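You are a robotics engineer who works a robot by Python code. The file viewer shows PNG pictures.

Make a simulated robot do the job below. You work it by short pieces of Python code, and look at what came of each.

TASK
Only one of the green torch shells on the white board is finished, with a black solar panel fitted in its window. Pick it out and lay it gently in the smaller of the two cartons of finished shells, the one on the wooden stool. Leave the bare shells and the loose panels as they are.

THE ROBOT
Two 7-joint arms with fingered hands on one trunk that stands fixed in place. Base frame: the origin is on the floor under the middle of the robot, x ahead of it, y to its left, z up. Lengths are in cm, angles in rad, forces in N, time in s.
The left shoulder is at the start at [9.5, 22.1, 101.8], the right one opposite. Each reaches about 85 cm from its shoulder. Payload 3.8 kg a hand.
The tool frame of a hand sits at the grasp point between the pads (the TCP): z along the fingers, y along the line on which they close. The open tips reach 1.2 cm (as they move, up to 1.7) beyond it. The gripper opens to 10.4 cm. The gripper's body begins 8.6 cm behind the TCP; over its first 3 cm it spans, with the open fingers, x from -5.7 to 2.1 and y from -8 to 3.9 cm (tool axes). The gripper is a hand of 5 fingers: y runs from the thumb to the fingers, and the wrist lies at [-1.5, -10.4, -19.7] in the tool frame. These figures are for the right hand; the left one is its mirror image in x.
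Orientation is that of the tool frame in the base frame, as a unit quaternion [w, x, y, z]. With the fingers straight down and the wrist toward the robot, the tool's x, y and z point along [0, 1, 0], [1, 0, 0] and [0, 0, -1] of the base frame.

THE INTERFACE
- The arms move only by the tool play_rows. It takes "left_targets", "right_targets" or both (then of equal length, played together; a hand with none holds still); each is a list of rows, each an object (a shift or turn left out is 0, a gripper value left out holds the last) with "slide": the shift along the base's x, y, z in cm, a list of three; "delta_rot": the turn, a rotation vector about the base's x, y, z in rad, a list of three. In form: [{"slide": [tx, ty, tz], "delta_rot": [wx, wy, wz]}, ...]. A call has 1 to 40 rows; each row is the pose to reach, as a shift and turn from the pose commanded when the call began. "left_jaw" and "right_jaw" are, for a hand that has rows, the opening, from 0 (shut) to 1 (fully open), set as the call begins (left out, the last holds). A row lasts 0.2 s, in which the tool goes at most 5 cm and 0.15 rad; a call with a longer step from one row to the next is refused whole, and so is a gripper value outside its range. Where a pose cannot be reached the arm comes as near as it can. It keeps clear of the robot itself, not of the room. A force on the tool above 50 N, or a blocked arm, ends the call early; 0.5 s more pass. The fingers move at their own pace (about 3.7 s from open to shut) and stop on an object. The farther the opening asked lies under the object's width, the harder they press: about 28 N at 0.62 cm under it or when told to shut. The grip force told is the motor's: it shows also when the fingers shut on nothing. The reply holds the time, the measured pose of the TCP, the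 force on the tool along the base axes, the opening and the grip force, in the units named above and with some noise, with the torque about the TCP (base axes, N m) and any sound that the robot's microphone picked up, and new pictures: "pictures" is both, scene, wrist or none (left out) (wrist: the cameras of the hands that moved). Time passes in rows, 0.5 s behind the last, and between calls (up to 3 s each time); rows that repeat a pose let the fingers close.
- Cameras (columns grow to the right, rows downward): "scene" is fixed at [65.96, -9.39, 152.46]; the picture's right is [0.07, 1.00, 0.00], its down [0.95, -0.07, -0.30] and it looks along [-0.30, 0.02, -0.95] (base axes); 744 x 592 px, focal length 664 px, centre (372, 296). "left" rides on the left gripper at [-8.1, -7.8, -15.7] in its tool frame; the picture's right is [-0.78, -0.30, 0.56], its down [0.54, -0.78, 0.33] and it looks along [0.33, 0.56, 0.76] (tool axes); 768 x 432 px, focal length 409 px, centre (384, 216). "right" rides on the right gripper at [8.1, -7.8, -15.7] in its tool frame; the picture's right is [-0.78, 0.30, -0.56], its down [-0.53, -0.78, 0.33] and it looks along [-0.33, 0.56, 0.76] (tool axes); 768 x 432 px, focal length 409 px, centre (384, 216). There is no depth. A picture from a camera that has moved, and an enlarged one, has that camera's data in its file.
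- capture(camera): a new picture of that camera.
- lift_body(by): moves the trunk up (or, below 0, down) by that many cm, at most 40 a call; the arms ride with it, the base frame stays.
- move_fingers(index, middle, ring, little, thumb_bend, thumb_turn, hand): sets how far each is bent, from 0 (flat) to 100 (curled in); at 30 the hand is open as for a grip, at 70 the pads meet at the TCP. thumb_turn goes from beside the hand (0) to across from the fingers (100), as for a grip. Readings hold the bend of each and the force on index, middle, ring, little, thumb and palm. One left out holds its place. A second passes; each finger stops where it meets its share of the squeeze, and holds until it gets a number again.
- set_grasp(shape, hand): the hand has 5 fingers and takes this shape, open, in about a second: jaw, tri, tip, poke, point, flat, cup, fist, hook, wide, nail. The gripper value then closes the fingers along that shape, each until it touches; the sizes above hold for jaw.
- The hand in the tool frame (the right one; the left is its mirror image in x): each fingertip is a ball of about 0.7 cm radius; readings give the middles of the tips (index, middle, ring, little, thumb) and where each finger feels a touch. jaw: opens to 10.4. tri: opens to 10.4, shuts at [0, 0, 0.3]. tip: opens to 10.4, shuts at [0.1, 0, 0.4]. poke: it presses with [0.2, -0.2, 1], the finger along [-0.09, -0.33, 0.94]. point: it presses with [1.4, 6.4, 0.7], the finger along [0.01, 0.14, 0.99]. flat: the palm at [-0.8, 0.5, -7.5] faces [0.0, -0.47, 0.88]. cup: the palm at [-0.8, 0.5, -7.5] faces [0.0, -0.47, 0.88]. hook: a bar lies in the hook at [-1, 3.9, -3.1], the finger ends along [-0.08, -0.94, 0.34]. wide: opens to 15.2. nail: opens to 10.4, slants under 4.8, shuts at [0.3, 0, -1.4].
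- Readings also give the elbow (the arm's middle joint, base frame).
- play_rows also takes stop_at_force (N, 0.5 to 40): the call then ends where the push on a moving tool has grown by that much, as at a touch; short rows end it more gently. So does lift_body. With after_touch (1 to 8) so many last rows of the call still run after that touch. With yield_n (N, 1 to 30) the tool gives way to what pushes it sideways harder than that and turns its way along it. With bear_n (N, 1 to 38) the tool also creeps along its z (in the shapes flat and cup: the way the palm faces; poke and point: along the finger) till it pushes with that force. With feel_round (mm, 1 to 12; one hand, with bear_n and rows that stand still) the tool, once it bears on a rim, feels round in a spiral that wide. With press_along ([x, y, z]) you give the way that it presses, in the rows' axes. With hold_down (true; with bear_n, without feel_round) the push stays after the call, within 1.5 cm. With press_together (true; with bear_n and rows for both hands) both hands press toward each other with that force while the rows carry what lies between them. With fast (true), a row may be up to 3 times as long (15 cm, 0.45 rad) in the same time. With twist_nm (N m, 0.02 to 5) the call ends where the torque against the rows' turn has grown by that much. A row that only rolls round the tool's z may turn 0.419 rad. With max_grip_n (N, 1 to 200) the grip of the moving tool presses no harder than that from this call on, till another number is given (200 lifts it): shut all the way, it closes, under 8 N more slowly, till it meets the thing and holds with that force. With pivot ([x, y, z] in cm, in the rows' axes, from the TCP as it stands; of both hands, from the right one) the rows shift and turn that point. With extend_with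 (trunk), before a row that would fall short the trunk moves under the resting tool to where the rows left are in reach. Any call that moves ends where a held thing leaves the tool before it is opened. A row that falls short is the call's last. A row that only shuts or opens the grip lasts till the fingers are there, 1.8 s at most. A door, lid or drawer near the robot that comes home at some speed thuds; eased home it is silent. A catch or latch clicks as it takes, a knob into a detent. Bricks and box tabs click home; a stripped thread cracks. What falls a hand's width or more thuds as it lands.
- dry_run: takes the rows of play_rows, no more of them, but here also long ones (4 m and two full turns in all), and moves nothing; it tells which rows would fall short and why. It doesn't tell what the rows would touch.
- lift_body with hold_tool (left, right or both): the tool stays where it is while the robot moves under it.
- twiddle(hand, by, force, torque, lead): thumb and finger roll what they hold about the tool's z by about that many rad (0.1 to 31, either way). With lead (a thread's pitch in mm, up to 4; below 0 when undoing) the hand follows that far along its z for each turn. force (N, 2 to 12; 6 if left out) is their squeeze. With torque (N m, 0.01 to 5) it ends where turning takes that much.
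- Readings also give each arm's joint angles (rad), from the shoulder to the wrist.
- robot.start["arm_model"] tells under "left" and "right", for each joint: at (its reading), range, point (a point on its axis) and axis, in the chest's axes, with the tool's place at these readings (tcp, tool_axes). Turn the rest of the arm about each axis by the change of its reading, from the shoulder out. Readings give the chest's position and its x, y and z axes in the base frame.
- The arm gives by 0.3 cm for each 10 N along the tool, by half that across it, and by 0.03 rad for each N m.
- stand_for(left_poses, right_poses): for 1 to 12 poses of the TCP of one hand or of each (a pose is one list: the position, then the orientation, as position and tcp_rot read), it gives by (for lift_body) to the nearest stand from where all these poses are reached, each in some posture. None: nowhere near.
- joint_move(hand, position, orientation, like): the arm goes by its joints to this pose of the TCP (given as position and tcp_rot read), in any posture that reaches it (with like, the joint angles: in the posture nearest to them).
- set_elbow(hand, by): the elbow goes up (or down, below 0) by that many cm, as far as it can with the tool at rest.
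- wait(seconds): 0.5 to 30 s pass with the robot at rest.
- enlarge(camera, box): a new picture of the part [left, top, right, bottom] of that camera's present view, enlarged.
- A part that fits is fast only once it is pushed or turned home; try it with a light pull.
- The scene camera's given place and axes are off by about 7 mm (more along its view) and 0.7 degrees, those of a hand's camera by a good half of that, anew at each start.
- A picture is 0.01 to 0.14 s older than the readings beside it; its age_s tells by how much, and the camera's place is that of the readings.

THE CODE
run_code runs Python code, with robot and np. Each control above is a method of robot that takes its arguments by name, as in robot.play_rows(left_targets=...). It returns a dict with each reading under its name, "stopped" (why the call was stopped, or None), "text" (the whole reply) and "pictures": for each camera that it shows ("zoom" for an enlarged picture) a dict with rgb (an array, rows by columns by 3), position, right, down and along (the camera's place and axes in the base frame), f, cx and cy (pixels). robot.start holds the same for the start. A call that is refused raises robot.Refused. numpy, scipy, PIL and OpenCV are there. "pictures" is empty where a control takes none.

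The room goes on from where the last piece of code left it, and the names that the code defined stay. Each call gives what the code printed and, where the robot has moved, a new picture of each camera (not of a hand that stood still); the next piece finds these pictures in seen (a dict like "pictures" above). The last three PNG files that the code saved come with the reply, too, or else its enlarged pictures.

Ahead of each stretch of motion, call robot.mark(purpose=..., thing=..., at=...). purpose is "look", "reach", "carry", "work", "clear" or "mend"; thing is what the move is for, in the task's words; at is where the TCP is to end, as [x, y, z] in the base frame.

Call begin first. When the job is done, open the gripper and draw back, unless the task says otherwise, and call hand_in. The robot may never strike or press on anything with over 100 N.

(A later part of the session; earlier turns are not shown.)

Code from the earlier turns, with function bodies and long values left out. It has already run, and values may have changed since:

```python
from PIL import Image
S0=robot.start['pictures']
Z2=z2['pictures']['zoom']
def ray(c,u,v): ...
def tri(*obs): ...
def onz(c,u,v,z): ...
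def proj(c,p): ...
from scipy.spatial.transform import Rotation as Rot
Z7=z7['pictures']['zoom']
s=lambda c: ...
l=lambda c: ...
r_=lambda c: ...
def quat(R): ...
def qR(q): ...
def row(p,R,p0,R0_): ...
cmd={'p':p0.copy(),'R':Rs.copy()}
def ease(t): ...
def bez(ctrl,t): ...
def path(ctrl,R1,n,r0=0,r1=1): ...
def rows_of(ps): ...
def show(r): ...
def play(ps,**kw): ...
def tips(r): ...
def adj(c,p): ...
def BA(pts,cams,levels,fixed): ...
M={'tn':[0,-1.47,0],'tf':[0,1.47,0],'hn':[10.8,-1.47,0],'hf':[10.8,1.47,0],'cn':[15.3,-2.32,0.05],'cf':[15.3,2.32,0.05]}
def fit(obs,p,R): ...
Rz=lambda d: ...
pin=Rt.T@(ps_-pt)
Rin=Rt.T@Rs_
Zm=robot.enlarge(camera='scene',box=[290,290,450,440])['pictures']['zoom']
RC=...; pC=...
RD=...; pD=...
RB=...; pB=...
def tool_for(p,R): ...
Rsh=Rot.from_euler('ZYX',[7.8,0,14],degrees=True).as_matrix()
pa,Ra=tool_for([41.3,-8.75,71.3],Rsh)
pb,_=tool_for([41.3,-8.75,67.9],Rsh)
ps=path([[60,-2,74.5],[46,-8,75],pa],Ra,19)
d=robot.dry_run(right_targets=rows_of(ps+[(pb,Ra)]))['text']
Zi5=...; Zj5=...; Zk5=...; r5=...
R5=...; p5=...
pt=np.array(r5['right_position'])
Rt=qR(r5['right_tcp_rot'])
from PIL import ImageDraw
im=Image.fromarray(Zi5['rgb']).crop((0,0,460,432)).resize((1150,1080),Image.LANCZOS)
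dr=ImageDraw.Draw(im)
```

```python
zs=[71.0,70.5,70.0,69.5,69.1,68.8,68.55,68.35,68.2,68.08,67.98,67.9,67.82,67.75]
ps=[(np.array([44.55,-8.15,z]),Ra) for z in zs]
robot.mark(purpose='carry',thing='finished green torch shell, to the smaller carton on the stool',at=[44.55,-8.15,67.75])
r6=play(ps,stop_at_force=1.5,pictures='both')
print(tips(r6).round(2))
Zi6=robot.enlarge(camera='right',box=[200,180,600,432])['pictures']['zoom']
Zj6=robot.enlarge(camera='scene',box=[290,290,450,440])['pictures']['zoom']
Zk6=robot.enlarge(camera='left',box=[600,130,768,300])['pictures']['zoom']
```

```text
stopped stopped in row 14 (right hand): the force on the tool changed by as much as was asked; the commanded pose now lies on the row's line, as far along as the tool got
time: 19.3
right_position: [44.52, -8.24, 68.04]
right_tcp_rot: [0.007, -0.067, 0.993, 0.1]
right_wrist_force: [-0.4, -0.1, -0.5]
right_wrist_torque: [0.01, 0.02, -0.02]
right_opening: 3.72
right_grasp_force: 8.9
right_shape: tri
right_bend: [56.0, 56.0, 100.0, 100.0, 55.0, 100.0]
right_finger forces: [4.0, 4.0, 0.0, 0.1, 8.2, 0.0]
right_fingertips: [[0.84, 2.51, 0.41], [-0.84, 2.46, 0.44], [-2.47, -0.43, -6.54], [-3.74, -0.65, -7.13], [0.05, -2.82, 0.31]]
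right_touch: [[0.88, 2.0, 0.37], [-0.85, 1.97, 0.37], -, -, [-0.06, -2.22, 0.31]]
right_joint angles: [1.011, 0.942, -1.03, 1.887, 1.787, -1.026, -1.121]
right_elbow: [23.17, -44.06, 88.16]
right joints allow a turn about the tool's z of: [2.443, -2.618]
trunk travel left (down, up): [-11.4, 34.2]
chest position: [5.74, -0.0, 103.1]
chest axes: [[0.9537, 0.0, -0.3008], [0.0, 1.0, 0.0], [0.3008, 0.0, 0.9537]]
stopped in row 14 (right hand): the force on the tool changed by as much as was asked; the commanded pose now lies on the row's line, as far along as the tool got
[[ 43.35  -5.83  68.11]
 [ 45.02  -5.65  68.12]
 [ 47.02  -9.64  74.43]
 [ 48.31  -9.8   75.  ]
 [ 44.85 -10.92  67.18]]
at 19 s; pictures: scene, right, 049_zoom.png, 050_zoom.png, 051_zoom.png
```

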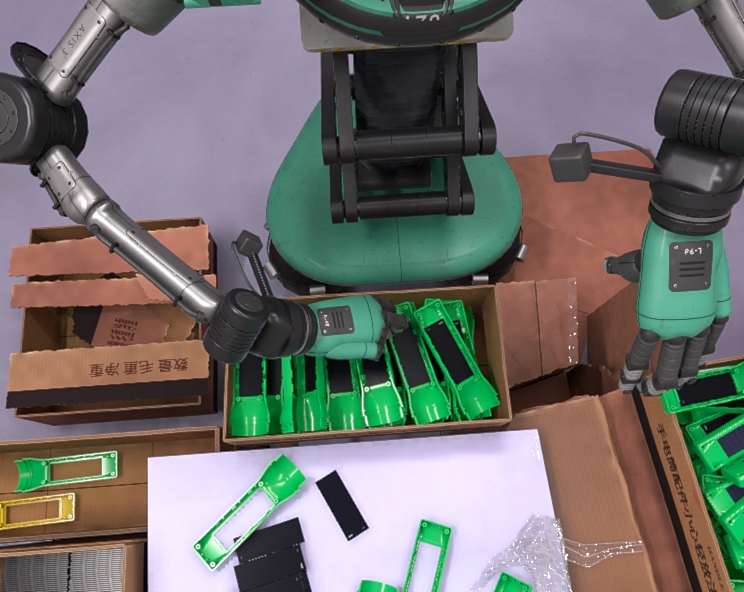

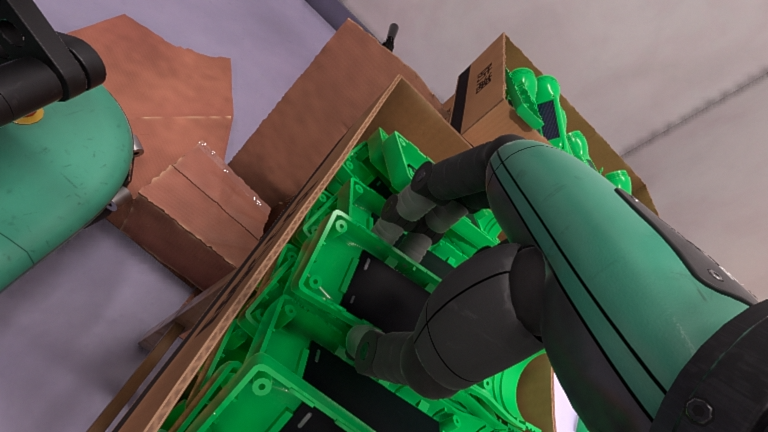

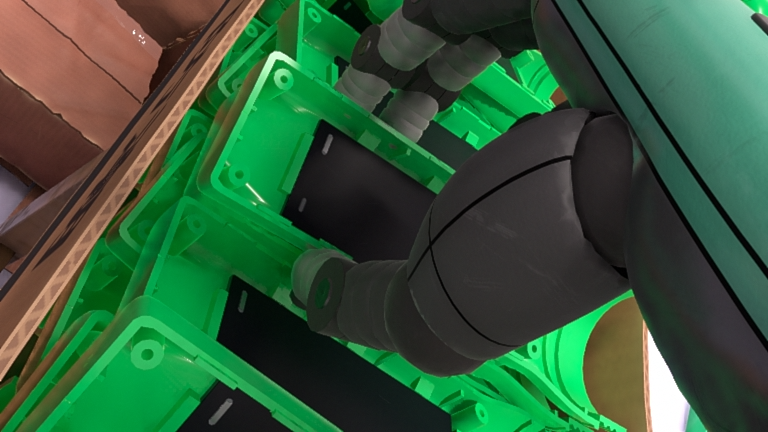

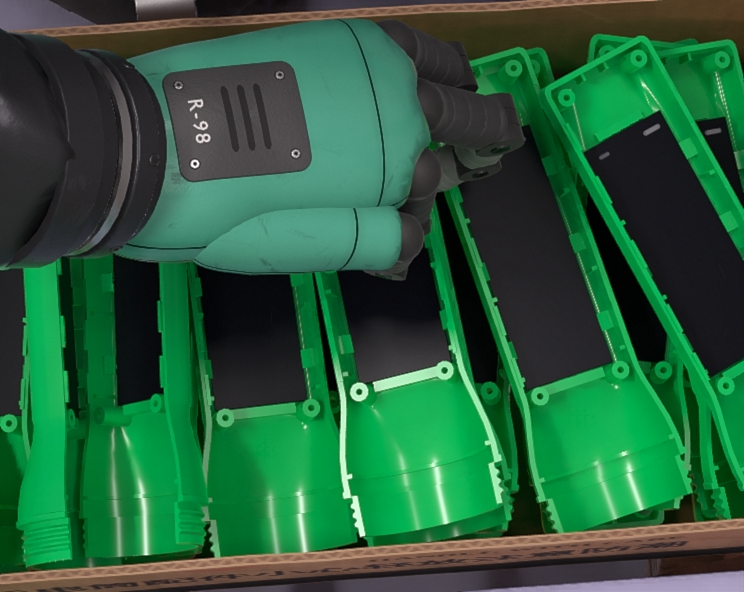

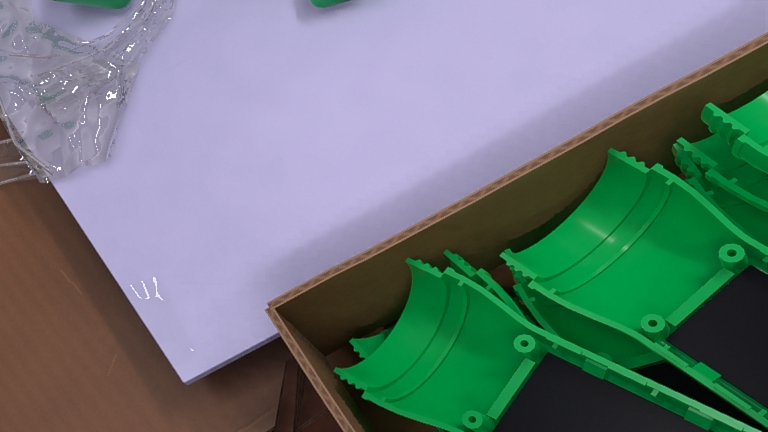

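```python
robot.mark(purpose='clear',thing='finished green torch shell in the smaller carton',at=list(map(float,cmd['p'])))
r7=play([(cmd['p'].copy(),cmd['R'])]*3,right_jaw=0.54,pictures='both')
print(tips(r7).round(2))
Zi7=robot.enlarge(camera='right',box=[200,180,600,432])['pictures']['zoom']
Zj7=robot.enlarge(camera='scene',box=[290,290,450,440])['pictures']['zoom']
Zk7=robot.enlarge(camera='left',box=[600,130,768,300])['pictures']['zoom']
```

```text
stopped None
time: 21.1
right_position: [44.43, -8.07, 67.95]
right_tcp_rot: [0.007, -0.066, 0.993, 0.101]
right_wrist_force: [0.2, 0.7, 0.8]
right_mean force: [-0.28, -0.04, -0.07]
right_wrist_torque: [0.02, 0.0, -0.02]
right_opening: 5.54
right_grasp_force: 0.1
right_shape: tri
right_bend: [49.0, 48.0, 95.0, 96.0, 49.0, 100.0]
right_finger forces: [0.0, 0.0, 0.0, 0.0, 0.1, 0.0]
right_fingertips: [[0.8, 3.51, 0.47], [-0.91, 3.43, 0.4], [-2.54, -0.8, -5.72], [-3.55, -0.75, -6.22], [0.04, -3.59, 0.26]]
right_joint angles: [1.009, 0.944, -1.03, 1.89, 1.785, -1.025, -1.121]
right_elbow: [23.17, -44.36, 87.76]
right joints allow a turn about the tool's z of: [2.443, -2.618]
trunk travel left (down, up): [-11.4, 34.2]
chest position: [5.73, -0.0, 103.11]
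chest axes: [[0.9537, 0.0, -0.3007], [0.0, 1.0, 0.0], [0.3007, 0.0, 0.9537]]
[[ 43.17  -4.67  68.17]
 [ 44.88  -4.54  68.27]
 [ 47.05  -9.67  73.46]
 [ 48.04  -9.59  73.99]
 [ 44.87 -11.51  66.98]]
at 21 s; pictures: scene, right, 054_zoom.png, 055_zoom.png, 056_zoom.png
```

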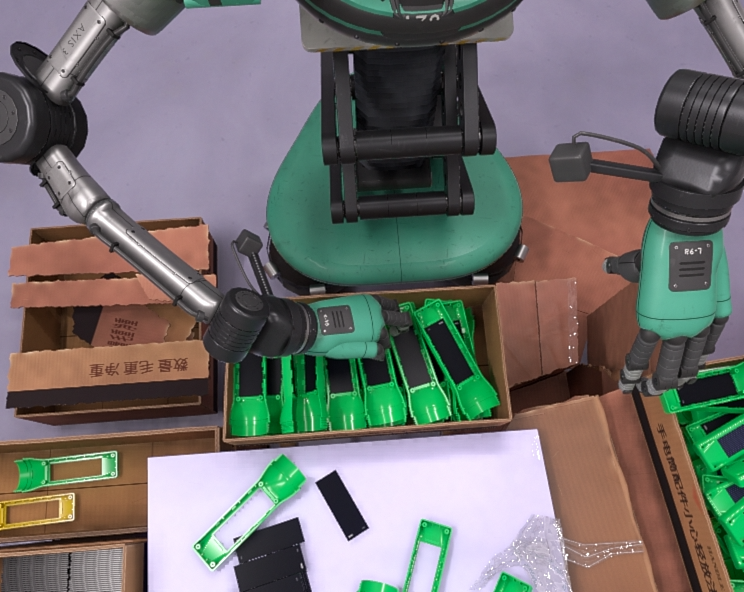

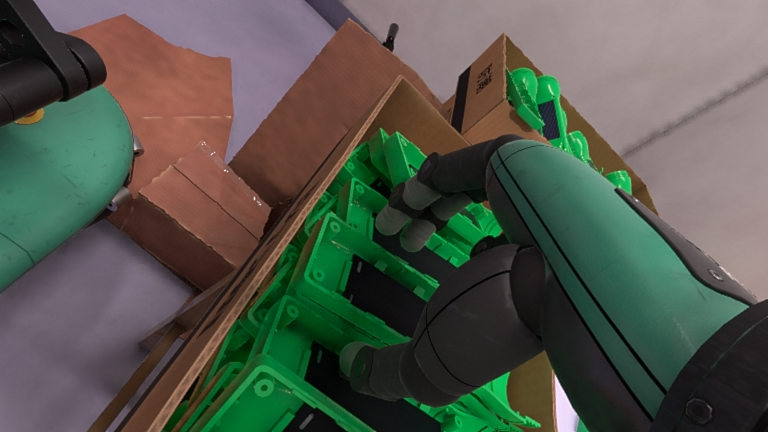

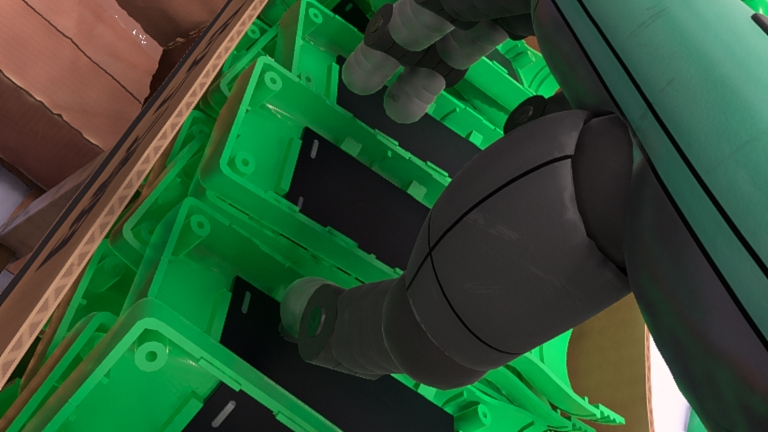

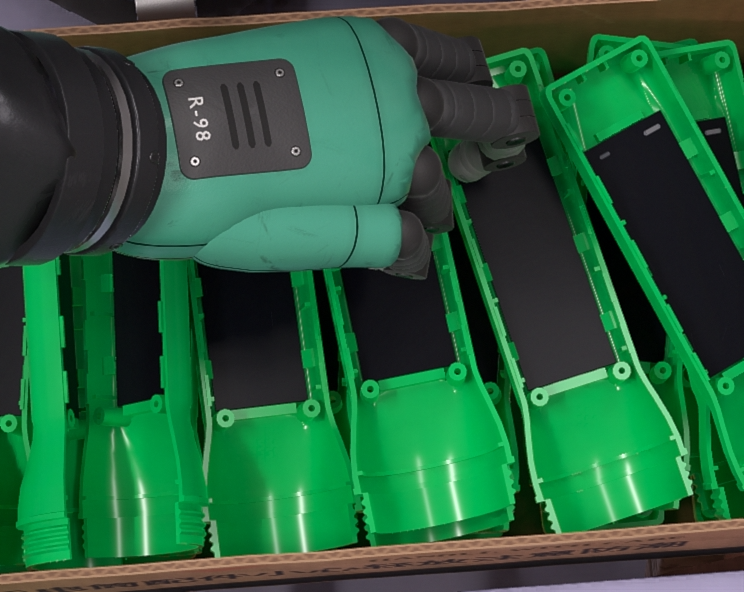

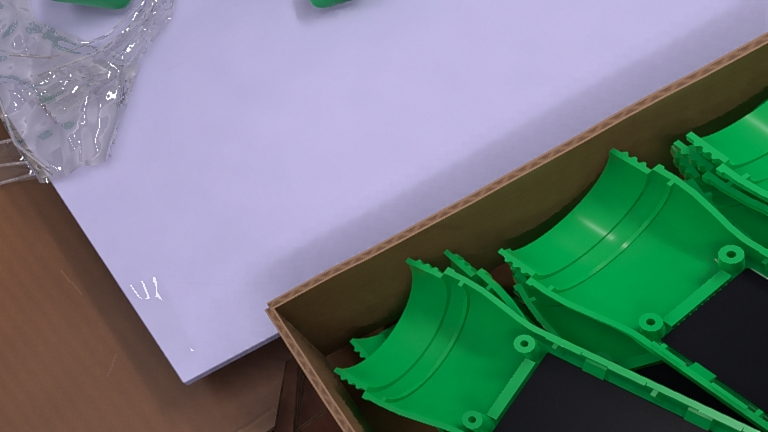

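```python
e=np.array([44.0,-17.0,85.0])
robot.mark(purpose='clear',thing='finished green torch shell in the smaller carton',at=list(map(float,e)))
ps=path([cmd['p']+[0,0,7],cmd['p']+[0,-1,14],e],cmd['R'],11)
r8=play(ps,right_jaw=0.62,pictures='both')
Zj8=robot.enlarge(camera='scene',box=[210,260,530,470])['pictures']['zoom']
Zb8=robot.enlarge(camera='scene',box=[150,420,560,592])['pictures']['zoom']
A=S0['scene']['rgb'].astype(float);B=r8['pictures']['scene']['rgb'].astype(float)
Image.fromarray(np.clip(np.abs(A-B)*2,0,255).astype('uint8')).save('diff.png')
Image.fromarray(Zj8['rgb']).save('carton.png');Image.fromarray(Zb8['rgb']).save('board.png')
fit([('tn',r_(Zi7),245,162),('tf',r_(Zi7),273,80),('hn',s(Zj7),370,388),('hf',s(Zj7),457,371),('cf',l(Zk7),690,134)],[41.3,-8.3,67.5],Rz(7));
```

```text
stopped None
time: 23.7
right_position: [43.94, -16.97, 84.99]
right_tcp_rot: [0.007, -0.066, 0.993, 0.1]
right_wrist_force: [-0.5, -0.1, 0.4]
right_wrist_torque: [0.02, -0.01, 0.0]
right_opening: 6.35
right_grasp_force: 0.0
right_shape: tri
right_bend: [46.0, 46.0, 95.0, 96.0, 45.0, 99.0]
right_finger forces: [0.0, 0.0, 0.1, 0.1, 0.0, 0.0]
right_fingertips: [[0.8, 3.92, 0.4], [-0.86, 3.95, 0.38], [-2.49, -0.72, -5.55], [-3.55, -0.75, -6.22], [0.05, -4.0, 0.32]]
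right_joint angles: [1.178, 1.223, -0.77, 2.014, 2.131, -1.309, -1.049]
right_elbow: [20.03, -48.77, 95.96]
right joints allow a turn about the tool's z of: [1.396, -2.443]
trunk travel left (down, up): [-11.4, 34.2]
chest position: [5.75, 0.0, 103.07]
chest axes: [[0.9535, 0.0, -0.3015], [0.0, 1.0, 0.0], [0.3015, 0.0, 0.9535]]
cost 0.22 p [41.14 -8.4  67.58] yaw,pitch,roll [ 7.8  0.5 -2.1]
at 24 s; pictures: scene, right, diff.png, carton.png, board.png
```

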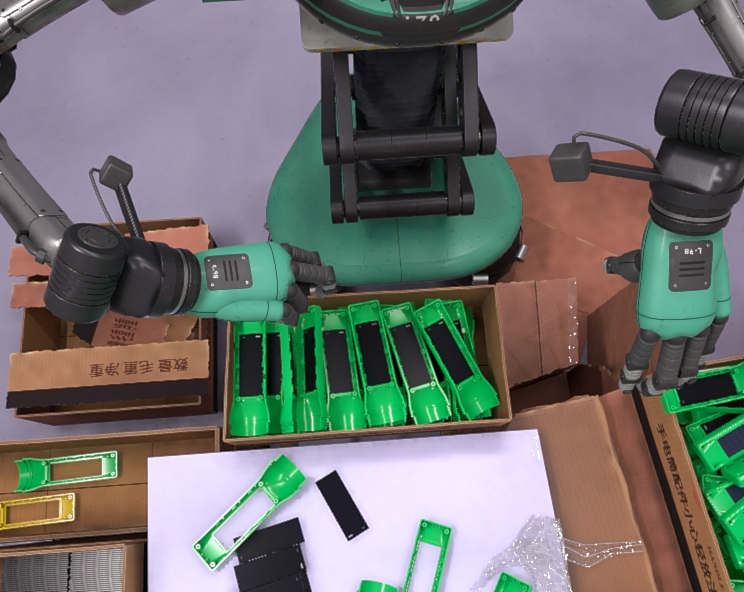

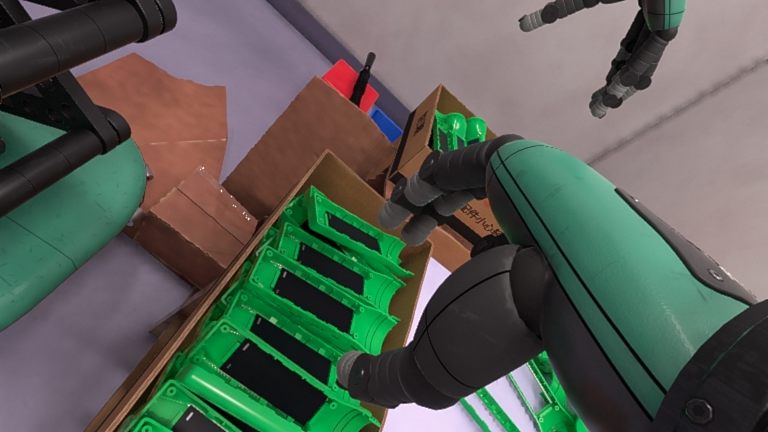

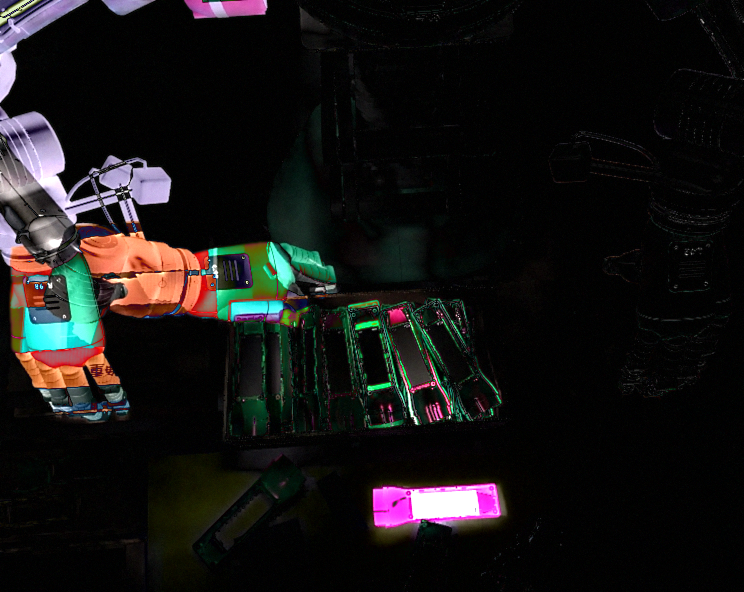

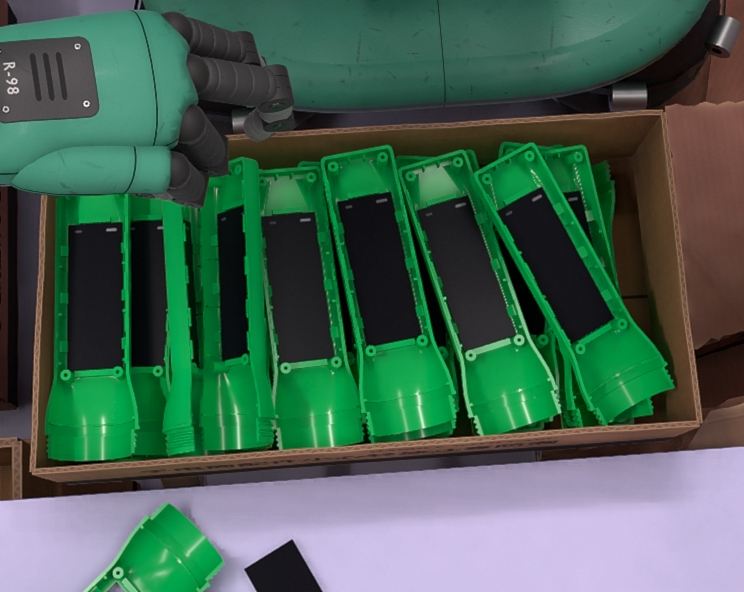

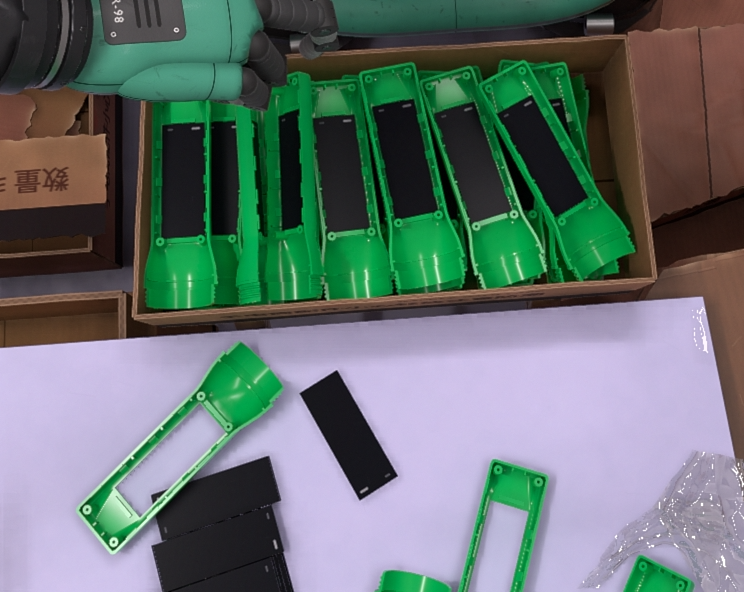

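```python
pB2,RB2=fit([('tf',s(Zj7),518,68),('hn',s(Zj7),539,397),('hf',s(Zj7),621,370),('hf',l(Zk7),651,321),('hn',l(Zk7),731,254),('cn',l(Zk7),611,151)],[41,-4,66],Rz(15))
print('shift',(pB2+RB2@[7,0,0]-pB-RB@[7,0,0]).round(2),'turn deg',np.degrees(Rot.from_matrix(RB2@RB.T).magnitude()))
```

```text
cost 0.77 p [41.72 -4.01 67.03] yaw,pitch,roll [14.1  4.4 -3.4]
shift [ 0.09 -0.13 -0.08] turn deg 12.26745677535204
at 24 s; pictures: none, as the robot has not moved
```

Request:
hand_in()

```text
Handed in.
```

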